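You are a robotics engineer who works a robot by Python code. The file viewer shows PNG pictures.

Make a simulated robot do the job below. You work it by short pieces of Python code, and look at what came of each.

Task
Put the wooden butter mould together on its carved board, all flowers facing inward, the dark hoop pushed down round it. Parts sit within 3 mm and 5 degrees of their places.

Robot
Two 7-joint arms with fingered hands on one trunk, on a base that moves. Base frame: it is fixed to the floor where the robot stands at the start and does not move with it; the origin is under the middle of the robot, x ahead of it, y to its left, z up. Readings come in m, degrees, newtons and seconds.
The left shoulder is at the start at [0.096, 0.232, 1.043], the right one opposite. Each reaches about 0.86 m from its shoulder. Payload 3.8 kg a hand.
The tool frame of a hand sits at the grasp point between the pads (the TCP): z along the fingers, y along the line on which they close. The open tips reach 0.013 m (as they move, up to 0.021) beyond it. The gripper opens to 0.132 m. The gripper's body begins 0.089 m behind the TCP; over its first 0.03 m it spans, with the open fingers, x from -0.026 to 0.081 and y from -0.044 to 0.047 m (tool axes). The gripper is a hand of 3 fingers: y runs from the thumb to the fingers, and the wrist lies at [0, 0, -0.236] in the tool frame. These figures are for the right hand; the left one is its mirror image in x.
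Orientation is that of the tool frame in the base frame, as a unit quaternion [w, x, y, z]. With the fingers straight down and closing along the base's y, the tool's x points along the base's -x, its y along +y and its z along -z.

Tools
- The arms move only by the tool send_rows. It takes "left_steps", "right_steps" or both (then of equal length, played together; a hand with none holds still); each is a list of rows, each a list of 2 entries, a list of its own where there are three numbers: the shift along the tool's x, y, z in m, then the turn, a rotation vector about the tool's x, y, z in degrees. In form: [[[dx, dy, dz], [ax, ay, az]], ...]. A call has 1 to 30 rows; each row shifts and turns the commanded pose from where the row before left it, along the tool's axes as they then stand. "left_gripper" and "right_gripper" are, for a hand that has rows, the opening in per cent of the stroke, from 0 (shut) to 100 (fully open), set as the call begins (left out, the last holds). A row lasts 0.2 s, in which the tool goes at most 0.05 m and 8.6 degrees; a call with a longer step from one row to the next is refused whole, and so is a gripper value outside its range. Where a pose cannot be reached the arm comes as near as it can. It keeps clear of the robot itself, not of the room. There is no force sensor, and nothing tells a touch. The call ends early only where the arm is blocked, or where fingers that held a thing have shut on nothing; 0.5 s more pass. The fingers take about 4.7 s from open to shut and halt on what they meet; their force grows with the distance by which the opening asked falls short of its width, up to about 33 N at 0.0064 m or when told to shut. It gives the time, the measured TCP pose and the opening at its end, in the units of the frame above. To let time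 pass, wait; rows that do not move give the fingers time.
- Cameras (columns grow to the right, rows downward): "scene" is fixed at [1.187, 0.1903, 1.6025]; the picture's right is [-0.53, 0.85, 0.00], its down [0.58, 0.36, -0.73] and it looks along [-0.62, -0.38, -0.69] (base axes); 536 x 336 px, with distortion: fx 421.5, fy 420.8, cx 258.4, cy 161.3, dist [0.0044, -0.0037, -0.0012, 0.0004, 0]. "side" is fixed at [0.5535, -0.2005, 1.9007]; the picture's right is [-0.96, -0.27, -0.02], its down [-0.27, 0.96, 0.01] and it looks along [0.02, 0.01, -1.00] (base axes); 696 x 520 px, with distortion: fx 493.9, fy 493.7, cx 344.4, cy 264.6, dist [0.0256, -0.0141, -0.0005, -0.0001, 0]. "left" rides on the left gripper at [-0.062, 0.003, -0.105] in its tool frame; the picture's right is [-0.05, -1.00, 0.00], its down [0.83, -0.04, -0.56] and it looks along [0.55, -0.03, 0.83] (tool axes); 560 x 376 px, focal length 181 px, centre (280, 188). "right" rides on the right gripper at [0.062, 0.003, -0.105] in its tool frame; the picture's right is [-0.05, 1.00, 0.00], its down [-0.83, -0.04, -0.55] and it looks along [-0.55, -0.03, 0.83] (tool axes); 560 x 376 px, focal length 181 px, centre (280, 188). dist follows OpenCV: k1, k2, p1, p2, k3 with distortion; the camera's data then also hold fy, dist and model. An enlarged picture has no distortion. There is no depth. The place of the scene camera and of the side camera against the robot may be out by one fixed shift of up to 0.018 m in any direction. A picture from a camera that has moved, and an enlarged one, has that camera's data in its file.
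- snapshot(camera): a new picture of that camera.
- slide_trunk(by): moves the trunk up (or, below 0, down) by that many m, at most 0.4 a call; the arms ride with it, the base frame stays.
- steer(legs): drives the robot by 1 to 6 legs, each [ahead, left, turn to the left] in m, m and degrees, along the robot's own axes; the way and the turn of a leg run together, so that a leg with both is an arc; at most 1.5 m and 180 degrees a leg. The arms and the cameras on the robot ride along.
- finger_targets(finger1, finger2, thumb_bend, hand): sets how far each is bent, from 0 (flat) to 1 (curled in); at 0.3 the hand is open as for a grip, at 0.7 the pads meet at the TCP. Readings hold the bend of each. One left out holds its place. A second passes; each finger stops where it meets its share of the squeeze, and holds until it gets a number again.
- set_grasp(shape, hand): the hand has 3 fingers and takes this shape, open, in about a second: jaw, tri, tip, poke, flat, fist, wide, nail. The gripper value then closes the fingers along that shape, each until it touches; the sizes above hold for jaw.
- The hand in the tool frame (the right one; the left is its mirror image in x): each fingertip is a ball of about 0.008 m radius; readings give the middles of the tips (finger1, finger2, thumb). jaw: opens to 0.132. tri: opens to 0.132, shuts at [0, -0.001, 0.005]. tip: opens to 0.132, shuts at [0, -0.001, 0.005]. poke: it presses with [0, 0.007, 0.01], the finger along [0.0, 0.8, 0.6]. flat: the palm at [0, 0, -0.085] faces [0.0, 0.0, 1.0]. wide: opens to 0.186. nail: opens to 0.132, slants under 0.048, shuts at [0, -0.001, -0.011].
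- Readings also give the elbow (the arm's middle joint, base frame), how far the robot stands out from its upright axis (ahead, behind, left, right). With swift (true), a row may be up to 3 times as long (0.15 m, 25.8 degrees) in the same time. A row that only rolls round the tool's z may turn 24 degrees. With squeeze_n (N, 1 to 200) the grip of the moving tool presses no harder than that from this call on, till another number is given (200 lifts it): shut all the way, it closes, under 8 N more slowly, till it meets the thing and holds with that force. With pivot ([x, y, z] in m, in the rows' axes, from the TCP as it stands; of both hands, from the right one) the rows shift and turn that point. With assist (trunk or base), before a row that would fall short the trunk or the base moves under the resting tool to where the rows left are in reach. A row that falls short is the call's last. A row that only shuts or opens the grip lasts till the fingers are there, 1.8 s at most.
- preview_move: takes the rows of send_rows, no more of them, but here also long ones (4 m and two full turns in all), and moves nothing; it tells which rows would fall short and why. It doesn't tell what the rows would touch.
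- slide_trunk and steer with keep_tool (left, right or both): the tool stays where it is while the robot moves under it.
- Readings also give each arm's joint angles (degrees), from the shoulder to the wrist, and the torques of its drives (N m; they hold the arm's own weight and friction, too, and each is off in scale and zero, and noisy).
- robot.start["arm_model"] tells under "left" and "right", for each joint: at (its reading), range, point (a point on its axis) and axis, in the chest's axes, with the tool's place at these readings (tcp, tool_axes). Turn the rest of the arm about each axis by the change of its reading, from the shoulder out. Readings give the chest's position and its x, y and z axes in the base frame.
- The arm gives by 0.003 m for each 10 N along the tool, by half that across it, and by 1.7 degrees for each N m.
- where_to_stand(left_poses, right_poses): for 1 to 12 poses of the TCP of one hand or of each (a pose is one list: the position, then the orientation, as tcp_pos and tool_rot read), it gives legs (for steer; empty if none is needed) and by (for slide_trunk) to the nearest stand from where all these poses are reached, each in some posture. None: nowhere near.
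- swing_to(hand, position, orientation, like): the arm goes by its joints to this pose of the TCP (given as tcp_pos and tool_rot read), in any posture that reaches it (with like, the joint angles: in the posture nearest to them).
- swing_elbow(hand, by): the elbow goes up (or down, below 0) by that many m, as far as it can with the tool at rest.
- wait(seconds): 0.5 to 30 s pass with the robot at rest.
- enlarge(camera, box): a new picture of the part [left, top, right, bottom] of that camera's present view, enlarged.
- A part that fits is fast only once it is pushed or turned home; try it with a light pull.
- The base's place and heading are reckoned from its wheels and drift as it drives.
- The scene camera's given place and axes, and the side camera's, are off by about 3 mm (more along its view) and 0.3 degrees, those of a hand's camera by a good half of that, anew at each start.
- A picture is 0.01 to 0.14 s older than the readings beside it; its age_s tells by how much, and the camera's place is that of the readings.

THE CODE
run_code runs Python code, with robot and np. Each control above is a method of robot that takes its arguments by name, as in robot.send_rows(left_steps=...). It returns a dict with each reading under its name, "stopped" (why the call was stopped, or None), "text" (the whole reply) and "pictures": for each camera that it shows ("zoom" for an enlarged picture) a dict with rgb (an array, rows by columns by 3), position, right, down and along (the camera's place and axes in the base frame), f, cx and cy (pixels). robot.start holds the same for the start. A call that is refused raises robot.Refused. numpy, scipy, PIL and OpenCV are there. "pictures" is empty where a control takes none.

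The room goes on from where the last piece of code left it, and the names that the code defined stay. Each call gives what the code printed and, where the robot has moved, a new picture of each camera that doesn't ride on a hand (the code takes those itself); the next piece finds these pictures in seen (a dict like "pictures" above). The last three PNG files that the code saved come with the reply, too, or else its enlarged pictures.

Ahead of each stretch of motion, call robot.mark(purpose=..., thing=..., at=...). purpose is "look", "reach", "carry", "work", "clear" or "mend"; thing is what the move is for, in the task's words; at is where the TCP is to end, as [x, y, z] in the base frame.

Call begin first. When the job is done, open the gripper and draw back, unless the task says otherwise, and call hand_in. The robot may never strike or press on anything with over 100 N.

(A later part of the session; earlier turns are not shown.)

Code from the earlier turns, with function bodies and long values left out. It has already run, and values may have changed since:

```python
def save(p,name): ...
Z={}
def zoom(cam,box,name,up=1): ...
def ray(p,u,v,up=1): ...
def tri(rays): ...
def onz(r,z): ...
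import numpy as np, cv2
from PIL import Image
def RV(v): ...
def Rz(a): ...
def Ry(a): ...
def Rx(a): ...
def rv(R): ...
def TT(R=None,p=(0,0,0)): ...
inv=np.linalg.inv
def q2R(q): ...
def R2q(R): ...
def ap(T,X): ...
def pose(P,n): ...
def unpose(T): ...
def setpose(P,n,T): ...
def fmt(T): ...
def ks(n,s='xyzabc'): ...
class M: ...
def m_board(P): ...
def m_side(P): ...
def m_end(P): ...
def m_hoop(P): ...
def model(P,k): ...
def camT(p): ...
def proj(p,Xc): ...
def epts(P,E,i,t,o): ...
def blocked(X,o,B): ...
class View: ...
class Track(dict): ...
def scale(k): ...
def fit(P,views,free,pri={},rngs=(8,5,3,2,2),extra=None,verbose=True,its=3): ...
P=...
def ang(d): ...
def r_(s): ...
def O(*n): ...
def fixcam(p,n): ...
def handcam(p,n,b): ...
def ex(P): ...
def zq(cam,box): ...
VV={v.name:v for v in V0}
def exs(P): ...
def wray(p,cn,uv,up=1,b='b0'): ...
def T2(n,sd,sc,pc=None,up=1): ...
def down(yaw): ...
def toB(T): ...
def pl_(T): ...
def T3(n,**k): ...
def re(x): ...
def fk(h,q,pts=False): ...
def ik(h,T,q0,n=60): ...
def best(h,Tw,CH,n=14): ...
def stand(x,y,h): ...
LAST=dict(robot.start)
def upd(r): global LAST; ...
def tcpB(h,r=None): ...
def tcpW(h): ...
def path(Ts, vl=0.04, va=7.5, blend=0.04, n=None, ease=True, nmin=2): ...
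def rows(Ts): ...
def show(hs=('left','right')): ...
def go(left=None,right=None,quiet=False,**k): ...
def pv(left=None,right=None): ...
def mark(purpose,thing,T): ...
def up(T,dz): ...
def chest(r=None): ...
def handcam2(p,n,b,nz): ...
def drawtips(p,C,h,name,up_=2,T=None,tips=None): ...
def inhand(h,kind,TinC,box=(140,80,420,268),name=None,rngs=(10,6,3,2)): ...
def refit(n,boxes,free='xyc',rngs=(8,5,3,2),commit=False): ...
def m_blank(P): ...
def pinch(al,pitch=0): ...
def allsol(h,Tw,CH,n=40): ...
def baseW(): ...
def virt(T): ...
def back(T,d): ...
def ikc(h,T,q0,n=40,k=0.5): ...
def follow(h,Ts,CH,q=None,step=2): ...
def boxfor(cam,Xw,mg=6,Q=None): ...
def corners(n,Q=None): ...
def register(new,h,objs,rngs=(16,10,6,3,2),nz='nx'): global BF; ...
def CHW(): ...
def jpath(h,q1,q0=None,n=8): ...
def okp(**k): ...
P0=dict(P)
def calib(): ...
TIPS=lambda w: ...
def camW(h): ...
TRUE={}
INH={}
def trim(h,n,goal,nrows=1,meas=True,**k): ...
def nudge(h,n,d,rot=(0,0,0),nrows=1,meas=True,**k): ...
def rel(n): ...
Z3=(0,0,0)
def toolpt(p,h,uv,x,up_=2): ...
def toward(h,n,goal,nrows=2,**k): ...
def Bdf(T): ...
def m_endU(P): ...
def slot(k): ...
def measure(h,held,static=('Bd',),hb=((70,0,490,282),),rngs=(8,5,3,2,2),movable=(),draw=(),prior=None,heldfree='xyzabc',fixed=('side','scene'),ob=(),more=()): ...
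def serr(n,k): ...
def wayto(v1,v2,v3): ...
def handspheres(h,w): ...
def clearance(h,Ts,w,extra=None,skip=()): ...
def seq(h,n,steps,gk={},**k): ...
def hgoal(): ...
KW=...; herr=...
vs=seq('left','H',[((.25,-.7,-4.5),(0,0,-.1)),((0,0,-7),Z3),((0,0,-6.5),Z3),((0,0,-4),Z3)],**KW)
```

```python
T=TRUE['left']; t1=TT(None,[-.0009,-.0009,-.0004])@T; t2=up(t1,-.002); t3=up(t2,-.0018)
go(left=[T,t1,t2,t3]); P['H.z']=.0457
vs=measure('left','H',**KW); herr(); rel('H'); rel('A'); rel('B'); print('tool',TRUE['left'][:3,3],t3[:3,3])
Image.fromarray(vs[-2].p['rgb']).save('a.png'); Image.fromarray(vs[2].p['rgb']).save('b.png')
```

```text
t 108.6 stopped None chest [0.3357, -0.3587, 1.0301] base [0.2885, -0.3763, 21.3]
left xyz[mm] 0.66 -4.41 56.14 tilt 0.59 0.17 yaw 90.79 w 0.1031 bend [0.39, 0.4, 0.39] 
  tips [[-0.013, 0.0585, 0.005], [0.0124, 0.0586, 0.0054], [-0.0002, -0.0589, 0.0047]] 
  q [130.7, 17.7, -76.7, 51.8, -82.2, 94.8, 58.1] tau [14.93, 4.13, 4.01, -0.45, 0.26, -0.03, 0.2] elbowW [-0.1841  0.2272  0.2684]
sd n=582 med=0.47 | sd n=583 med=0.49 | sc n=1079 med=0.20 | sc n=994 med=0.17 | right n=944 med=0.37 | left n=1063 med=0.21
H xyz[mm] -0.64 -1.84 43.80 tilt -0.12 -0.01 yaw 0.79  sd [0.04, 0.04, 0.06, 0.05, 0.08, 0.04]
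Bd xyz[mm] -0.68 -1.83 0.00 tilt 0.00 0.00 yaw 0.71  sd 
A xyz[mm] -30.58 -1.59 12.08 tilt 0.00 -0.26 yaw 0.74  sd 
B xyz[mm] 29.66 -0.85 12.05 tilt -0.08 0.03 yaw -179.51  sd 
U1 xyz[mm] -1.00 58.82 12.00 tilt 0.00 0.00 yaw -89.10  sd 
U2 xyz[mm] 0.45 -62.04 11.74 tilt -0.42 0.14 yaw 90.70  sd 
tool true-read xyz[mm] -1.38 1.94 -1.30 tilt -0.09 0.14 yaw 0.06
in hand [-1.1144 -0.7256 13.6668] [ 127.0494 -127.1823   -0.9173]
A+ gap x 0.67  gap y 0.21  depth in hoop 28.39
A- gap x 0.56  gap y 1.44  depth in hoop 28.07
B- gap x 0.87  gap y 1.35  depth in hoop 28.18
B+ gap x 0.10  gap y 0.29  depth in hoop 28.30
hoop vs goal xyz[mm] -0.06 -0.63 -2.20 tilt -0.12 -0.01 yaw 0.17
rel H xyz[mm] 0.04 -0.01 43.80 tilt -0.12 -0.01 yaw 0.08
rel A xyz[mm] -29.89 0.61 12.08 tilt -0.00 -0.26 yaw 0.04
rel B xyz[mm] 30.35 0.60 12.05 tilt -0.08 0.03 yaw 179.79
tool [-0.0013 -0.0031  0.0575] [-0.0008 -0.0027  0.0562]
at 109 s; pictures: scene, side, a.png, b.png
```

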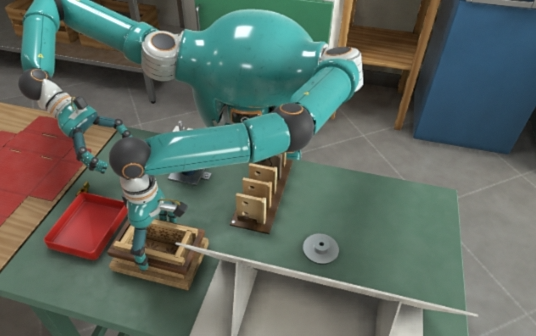

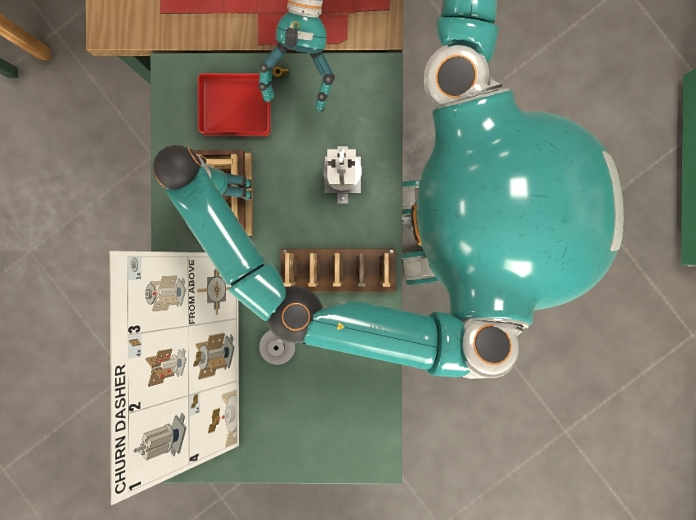

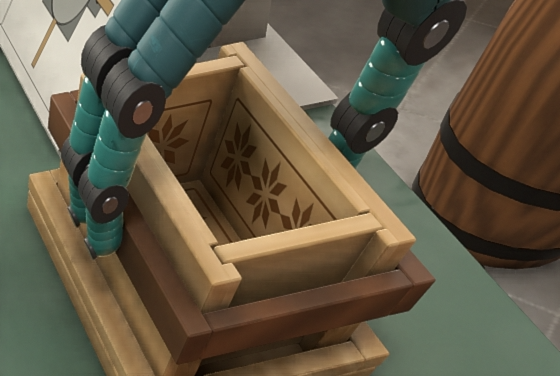

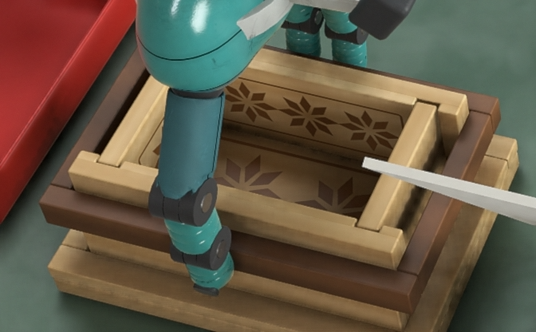

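```python
Q=dict(P)
for n in('A','B'): setpose(Q,n,pose(P0,n))
def crop(p,C,X,r=28,s=9,marks=()):
    uv=proj(p,ap(inv(C),[X]))[0]; x0,y0=int(uv[0]-r),int(uv[1]-r)
    im=cv2.resize(np.ascontiguousarray(np.pad(p['rgb'],((60,60),(60,60),(0,0)))[y0+60:y0+60+2*r,x0+60:x0+60+2*r]),None,fx=s,fy=s,interpolation=cv2.INTER_CUBIC)
    for Xm,col in marks:
        q=(proj(p,ap(inv(C),[Xm]))[0]-[x0,y0]+.5)*s; cv2.circle(im,(int(q[0]),int(q[1])),3,col,-1)
    return im
ims=[]
for nm,n,k in(('B_sc','B',-1),('A_sc','A',1),('Bd_r0','A',1)):
    f=lambda z:ap(pose(Q,n),[-.017,k*.075,z]); ims.append(crop(Z[nm],VV[nm].cam(Q),f(.033),marks=[(f(.030),(0,255,0)),(f(.032),(255,0,0)),(f(.034),(0,0,255))]))
Image.fromarray(np.hstack(ims)).save('a.png')
zoom('right',[325,85,430,155],'b',2); zoom('scene',[140,235,230,291],'c',2)
```

```text
b (376, 560, 3) 965.3 -240.0 550.7
c (332, 536, 3) 2491.0 702.0 -436.6
at 109 s; pictures: a.png, b.png, c.png
```

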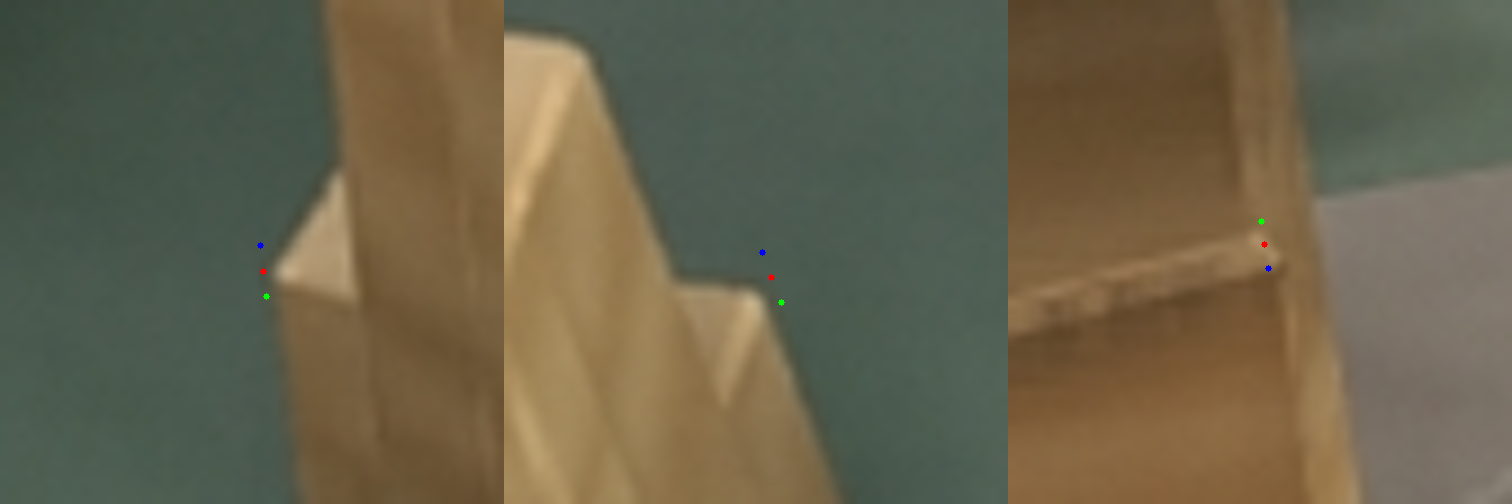

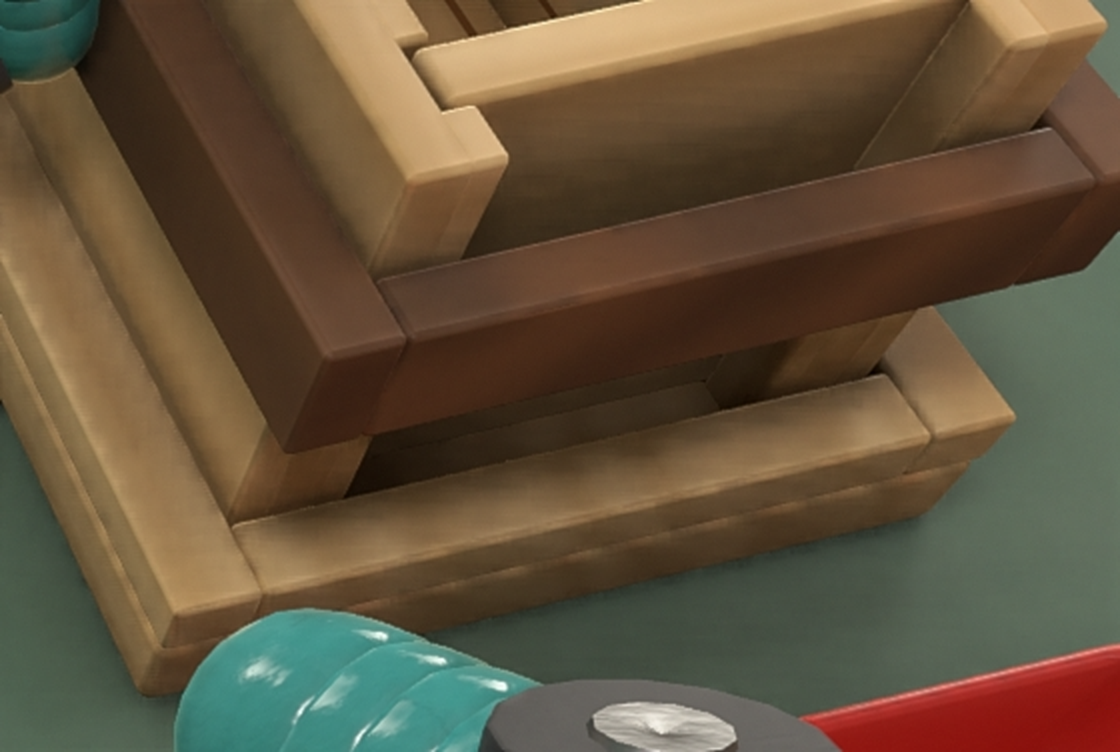

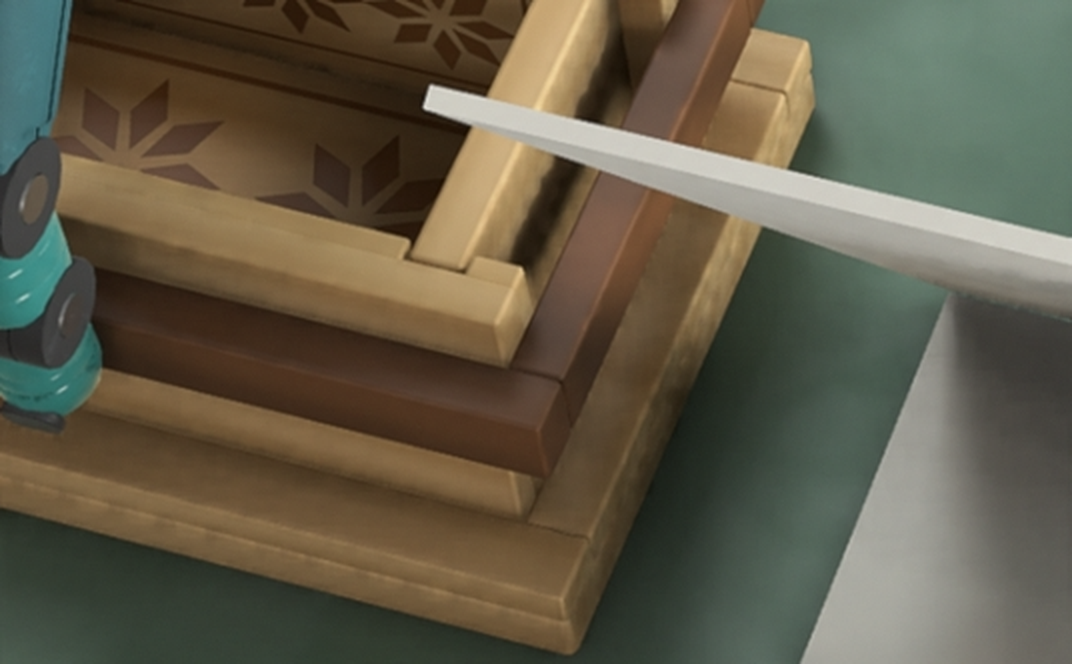

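```python
P['shl']=.032
T=TRUE['left']
go(left=[T,up(T,-.001),up(T,-.0025),up(T,-.004)],left_gripper=72,squeeze_n=22)
vs=measure('left','H',**KW); rel('H'); rel('A'); rel('B'); print('tool',TRUE['left'][:3,3])
Image.fromarray(vs[-2].p['rgb']).save('a.png')
```

```text
t 109.5 stopped None chest [0.3355, -0.3588, 1.0301] base [0.2885, -0.3763, 21.3]
left xyz[mm] 0.04 -4.02 55.44 tilt 0.43 0.19 yaw 90.79 w 0.0989 bend [0.4, 0.4, 0.41] 
  tips [[-0.0129, 0.0576, 0.0046], [0.0116, 0.0575, 0.0054], [0.0005, -0.0592, 0.0039]] 
  q [130.6, 17.9, -76.7, 52.3, -82.3, 94.6, 58.4] tau [12.53, 2.49, 2.57, -0.85, 0.19, 0.12, 0.14] elbowW [-0.1808  0.2292  0.2659]
sd n=592 med=0.50 | sd n=590 med=0.48 | sc n=1079 med=0.21 | sc n=995 med=0.19 | right n=929 med=0.37 | left n=1077 med=0.22
H xyz[mm] -0.82 -1.78 43.80 tilt -0.08 0.01 yaw 0.78  sd [0.04, 0.04, 0.06, 0.05, 0.08, 0.04]
Bd xyz[mm] -0.70 -1.81 0.00 tilt 0.00 0.00 yaw 0.71  sd 
A xyz[mm] -30.67 -1.55 12.08 tilt 0.00 -0.38 yaw 0.74  sd 
B xyz[mm] 29.49 -0.85 12.05 tilt -0.08 0.13 yaw -179.47  sd 
U1 xyz[mm] -0.97 58.85 12.00 tilt 0.00 0.00 yaw -89.11  sd 
U2 xyz[mm] 0.31 -62.02 11.74 tilt -0.42 0.14 yaw 90.67  sd 
tool true-read xyz[mm] -1.06 1.71 -0.87 tilt -0.03 0.03 yaw 0.04
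in hand [-1.1157 -0.923  12.5207] [ 127.0895 -127.1674   -0.7619]
rel H xyz[mm] -0.12 0.03 43.80 tilt -0.08 0.01 yaw 0.07
rel A xyz[mm] -29.96 0.63 12.08 tilt -0.00 -0.38 yaw 0.03
rel B xyz[mm] 30.20 0.58 12.05 tilt -0.08 0.13 yaw 179.82
tool [-0.0017 -0.003   0.0563]
at 109 s; pictures: scene, side, a.png
```

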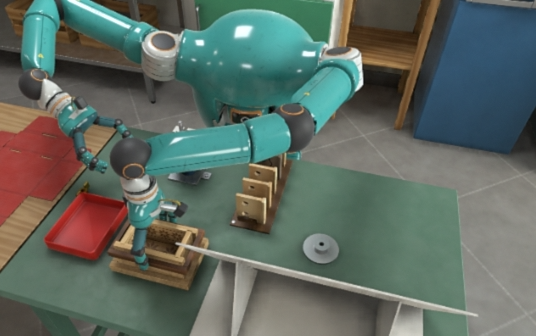

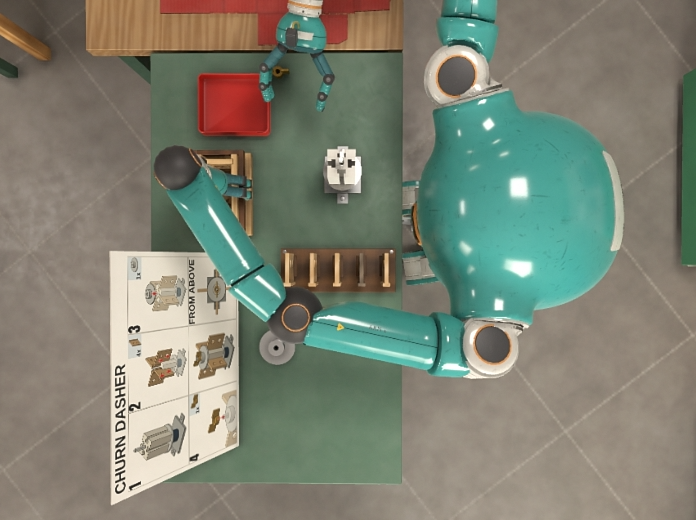

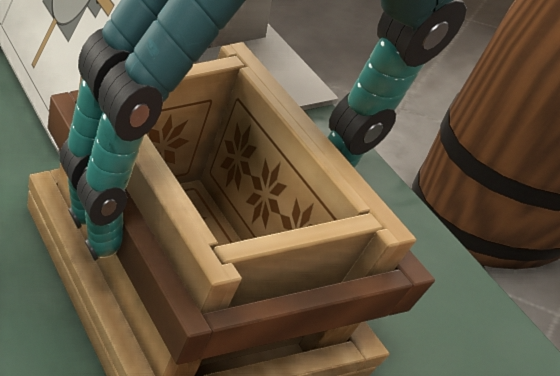

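```python
T=TRUE['left']; END=TT(down(185),[-.16,.20,.18])
pa=path([T,up(T,.065),END],blend=.03); clearance('left',pa,.128,skip=('hoop','plate'))
mark('clear','dark hoop',END)
go(left=[T,up(T,.0035),up(T,.0035),up(T,.0035)],left_gripper=97)
if LAST['left_width']>.118 and okp(left=pa):
    go(left=pa)
KF=dict(static=('Bd','A','B','U1','U2'),movable=[('Bd','xyc'),('A','xyzabc'),('B','xyzabc'),('U1','xyzabc'),('U2','xyzabc')],hb=((295,10,475,131),))
vs=measure('right','H',**KF)
for n in('A','B','U1','U2','H'): rel(n)
zoom('side',[155,143,285,240],'a',1.5); zoom('scene',[95,208,225,289],'b',2); zoom('right',[295,10,475,155],'c',2)
```

```text
{'table': (43, 0), 'rack': (54, 6), 'sideA': (18, 0), 'sideB': (15, 0), 'sheet': (46, 5)}
t 110.5 stopped None chest [0.3359, -0.3587, 1.03] base [0.2885, -0.3763, 21.3]
left xyz[mm] -1.22 -2.62 53.44 tilt 0.62 0.33 yaw 90.79 w 0.1206 bend [0.32, 0.32, 0.34] 
  tips [[-0.0116, 0.0712, 0.0055], [0.0121, 0.071, 0.0036], [0.0005, -0.0716, 0.0046]] 
  q [130.4, 18.1, -76.8, 52.7, -82.3, 94.6, 58.5] tau [17.05, 4.59, 5.07, -1.14, 0.15, -0.03, 0.15] elbowW [-0.185   0.2298  0.266 ]
10 every row is in reach
t 113.0 stopped None chest [0.3358, -0.3587, 1.0305] base [0.2885, -0.3763, 21.3]
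left xyz[mm] -158.34 201.17 178.14 tilt -0.10 -0.23 yaw 94.48 w 0.1279 bend [0.31, 0.31, 0.31] 
  tips [[-0.0118, 0.0719, 0.0049], [0.0124, 0.0717, 0.0044], [-0.0007, -0.0728, 0.0044]] 
  q [132.5, 65.1, -64.5, 110.9, -64.2, 103.8, 79.8] tau [12.1, 0.96, 5.42, -2.84, 0.2, 0.03, 0.15] elbowW [-0.2571  0.4722  0.3321]
sd n=1693 med=0.39 | sd n=1692 med=0.37 | sc n=1356 med=0.20 | sc n=1246 med=0.17 | right n=1097 med=0.33
H xyz[mm] -0.97 -1.54 43.89 tilt -0.07 -0.03 yaw 0.76  sd [0.04, 0.04, 0.06, 0.05, 0.07, 0.03]
Bd xyz[mm] -0.73 -1.82 0.00 tilt 0.00 0.00 yaw 0.69  sd 
A xyz[mm] -30.57 -1.44 12.12 tilt 0.00 -0.10 yaw 0.70  sd 
B xyz[mm] 29.62 -0.86 11.98 tilt -0.07 -0.11 yaw -179.44  sd 
U1 xyz[mm] -1.00 58.49 11.73 tilt -0.20 -0.01 yaw -88.88  sd 
U2 xyz[mm] 0.36 -61.83 11.78 tilt -0.21 -0.04 yaw 90.59  sd 
tool true-read xyz[mm] 1.39 -2.63 1.09 tilt -0.01 -0.31 yaw -0.14
in hand [ 42.253  125.6563 209.5621] [103.3982  83.4651  57.3773]
rel A xyz[mm] -29.83 0.75 12.12 tilt 0.00 -0.10 yaw 0.01
rel B xyz[mm] 30.36 0.59 11.98 tilt -0.07 -0.11 yaw 179.87
rel U1 xyz[mm] 0.46 60.32 11.73 tilt -0.20 -0.01 yaw -89.57
rel U2 xyz[mm] 0.35 -60.02 11.78 tilt -0.21 -0.03 yaw 89.90
rel H xyz[mm] -0.24 0.29 43.89 tilt -0.07 -0.03 yaw 0.07
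a (517, 696, 3) 2637.1 1009.9 647.7
b (332, 536, 3) 1721.3 670.1 -191.3
c (376, 560, 3) 469.3 7.7 461.6
at 113 s; pictures: scene, side, a.png, b.png, c.png
```

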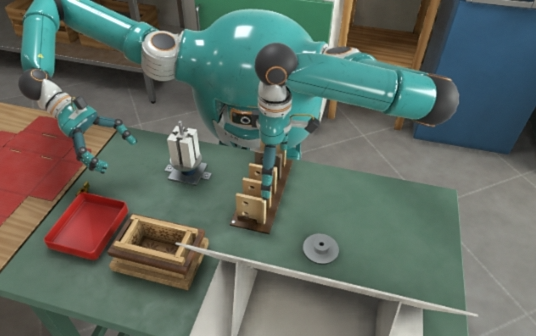

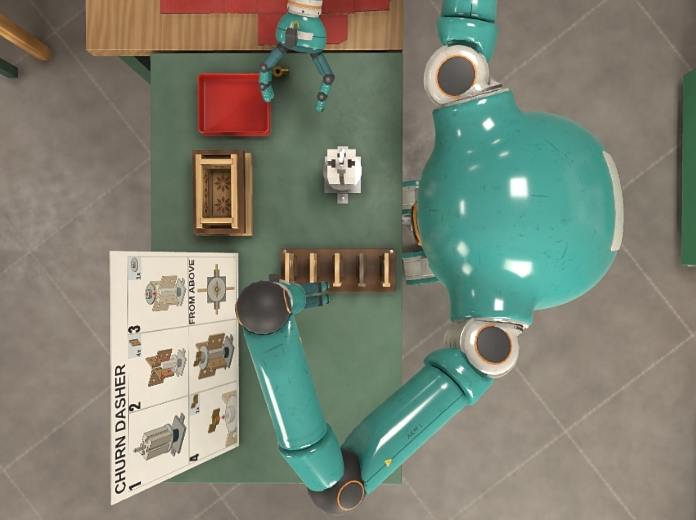

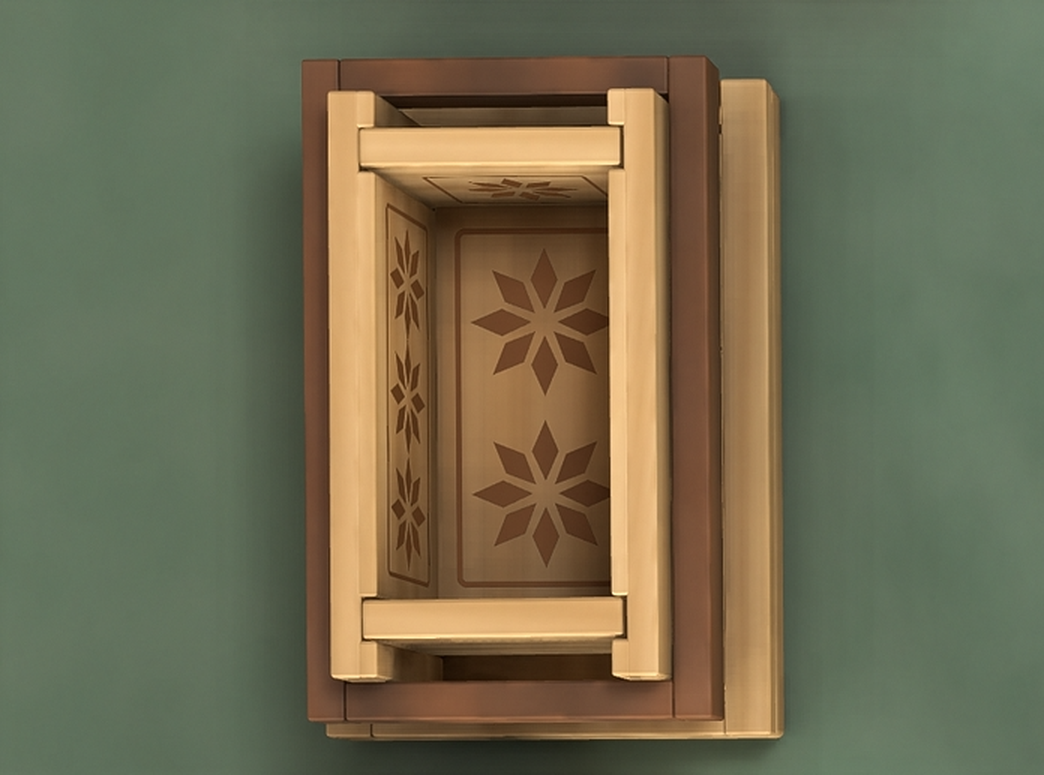

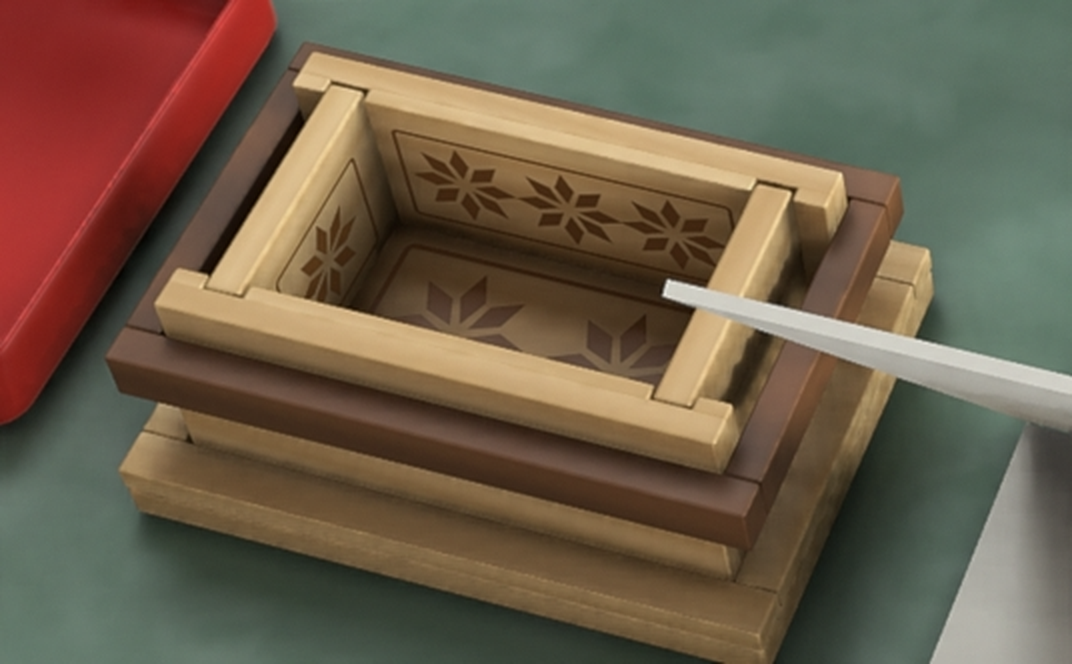

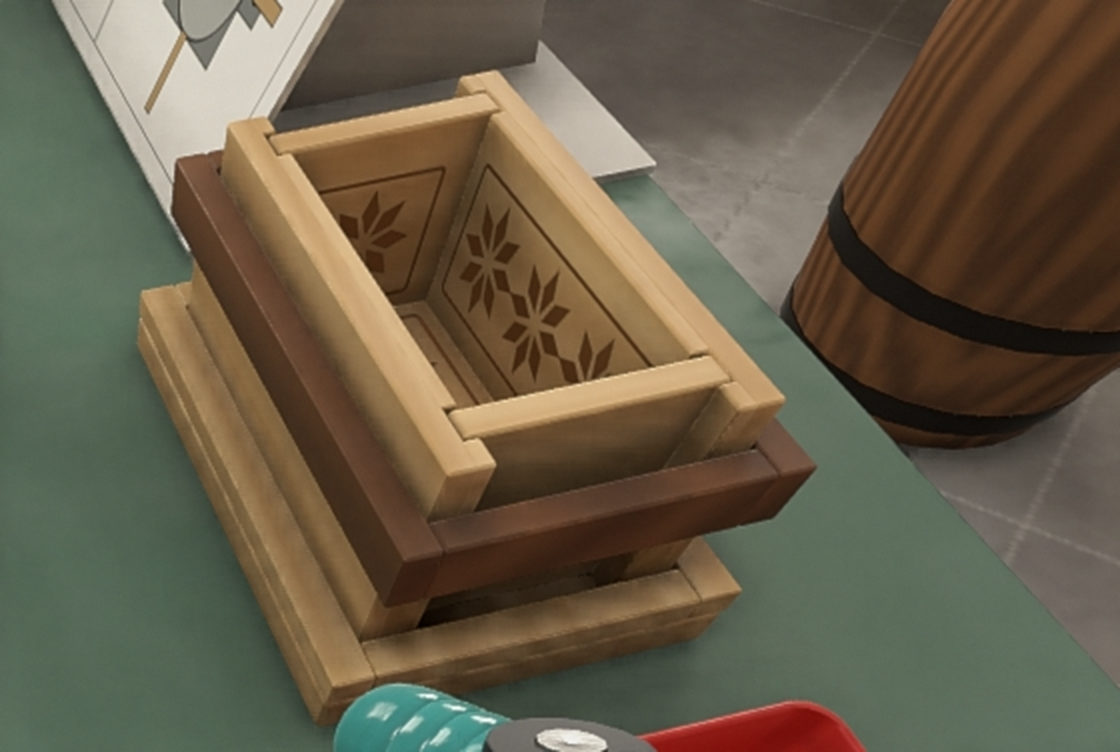

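Request:
hand_in()

```text
Handed in.
```

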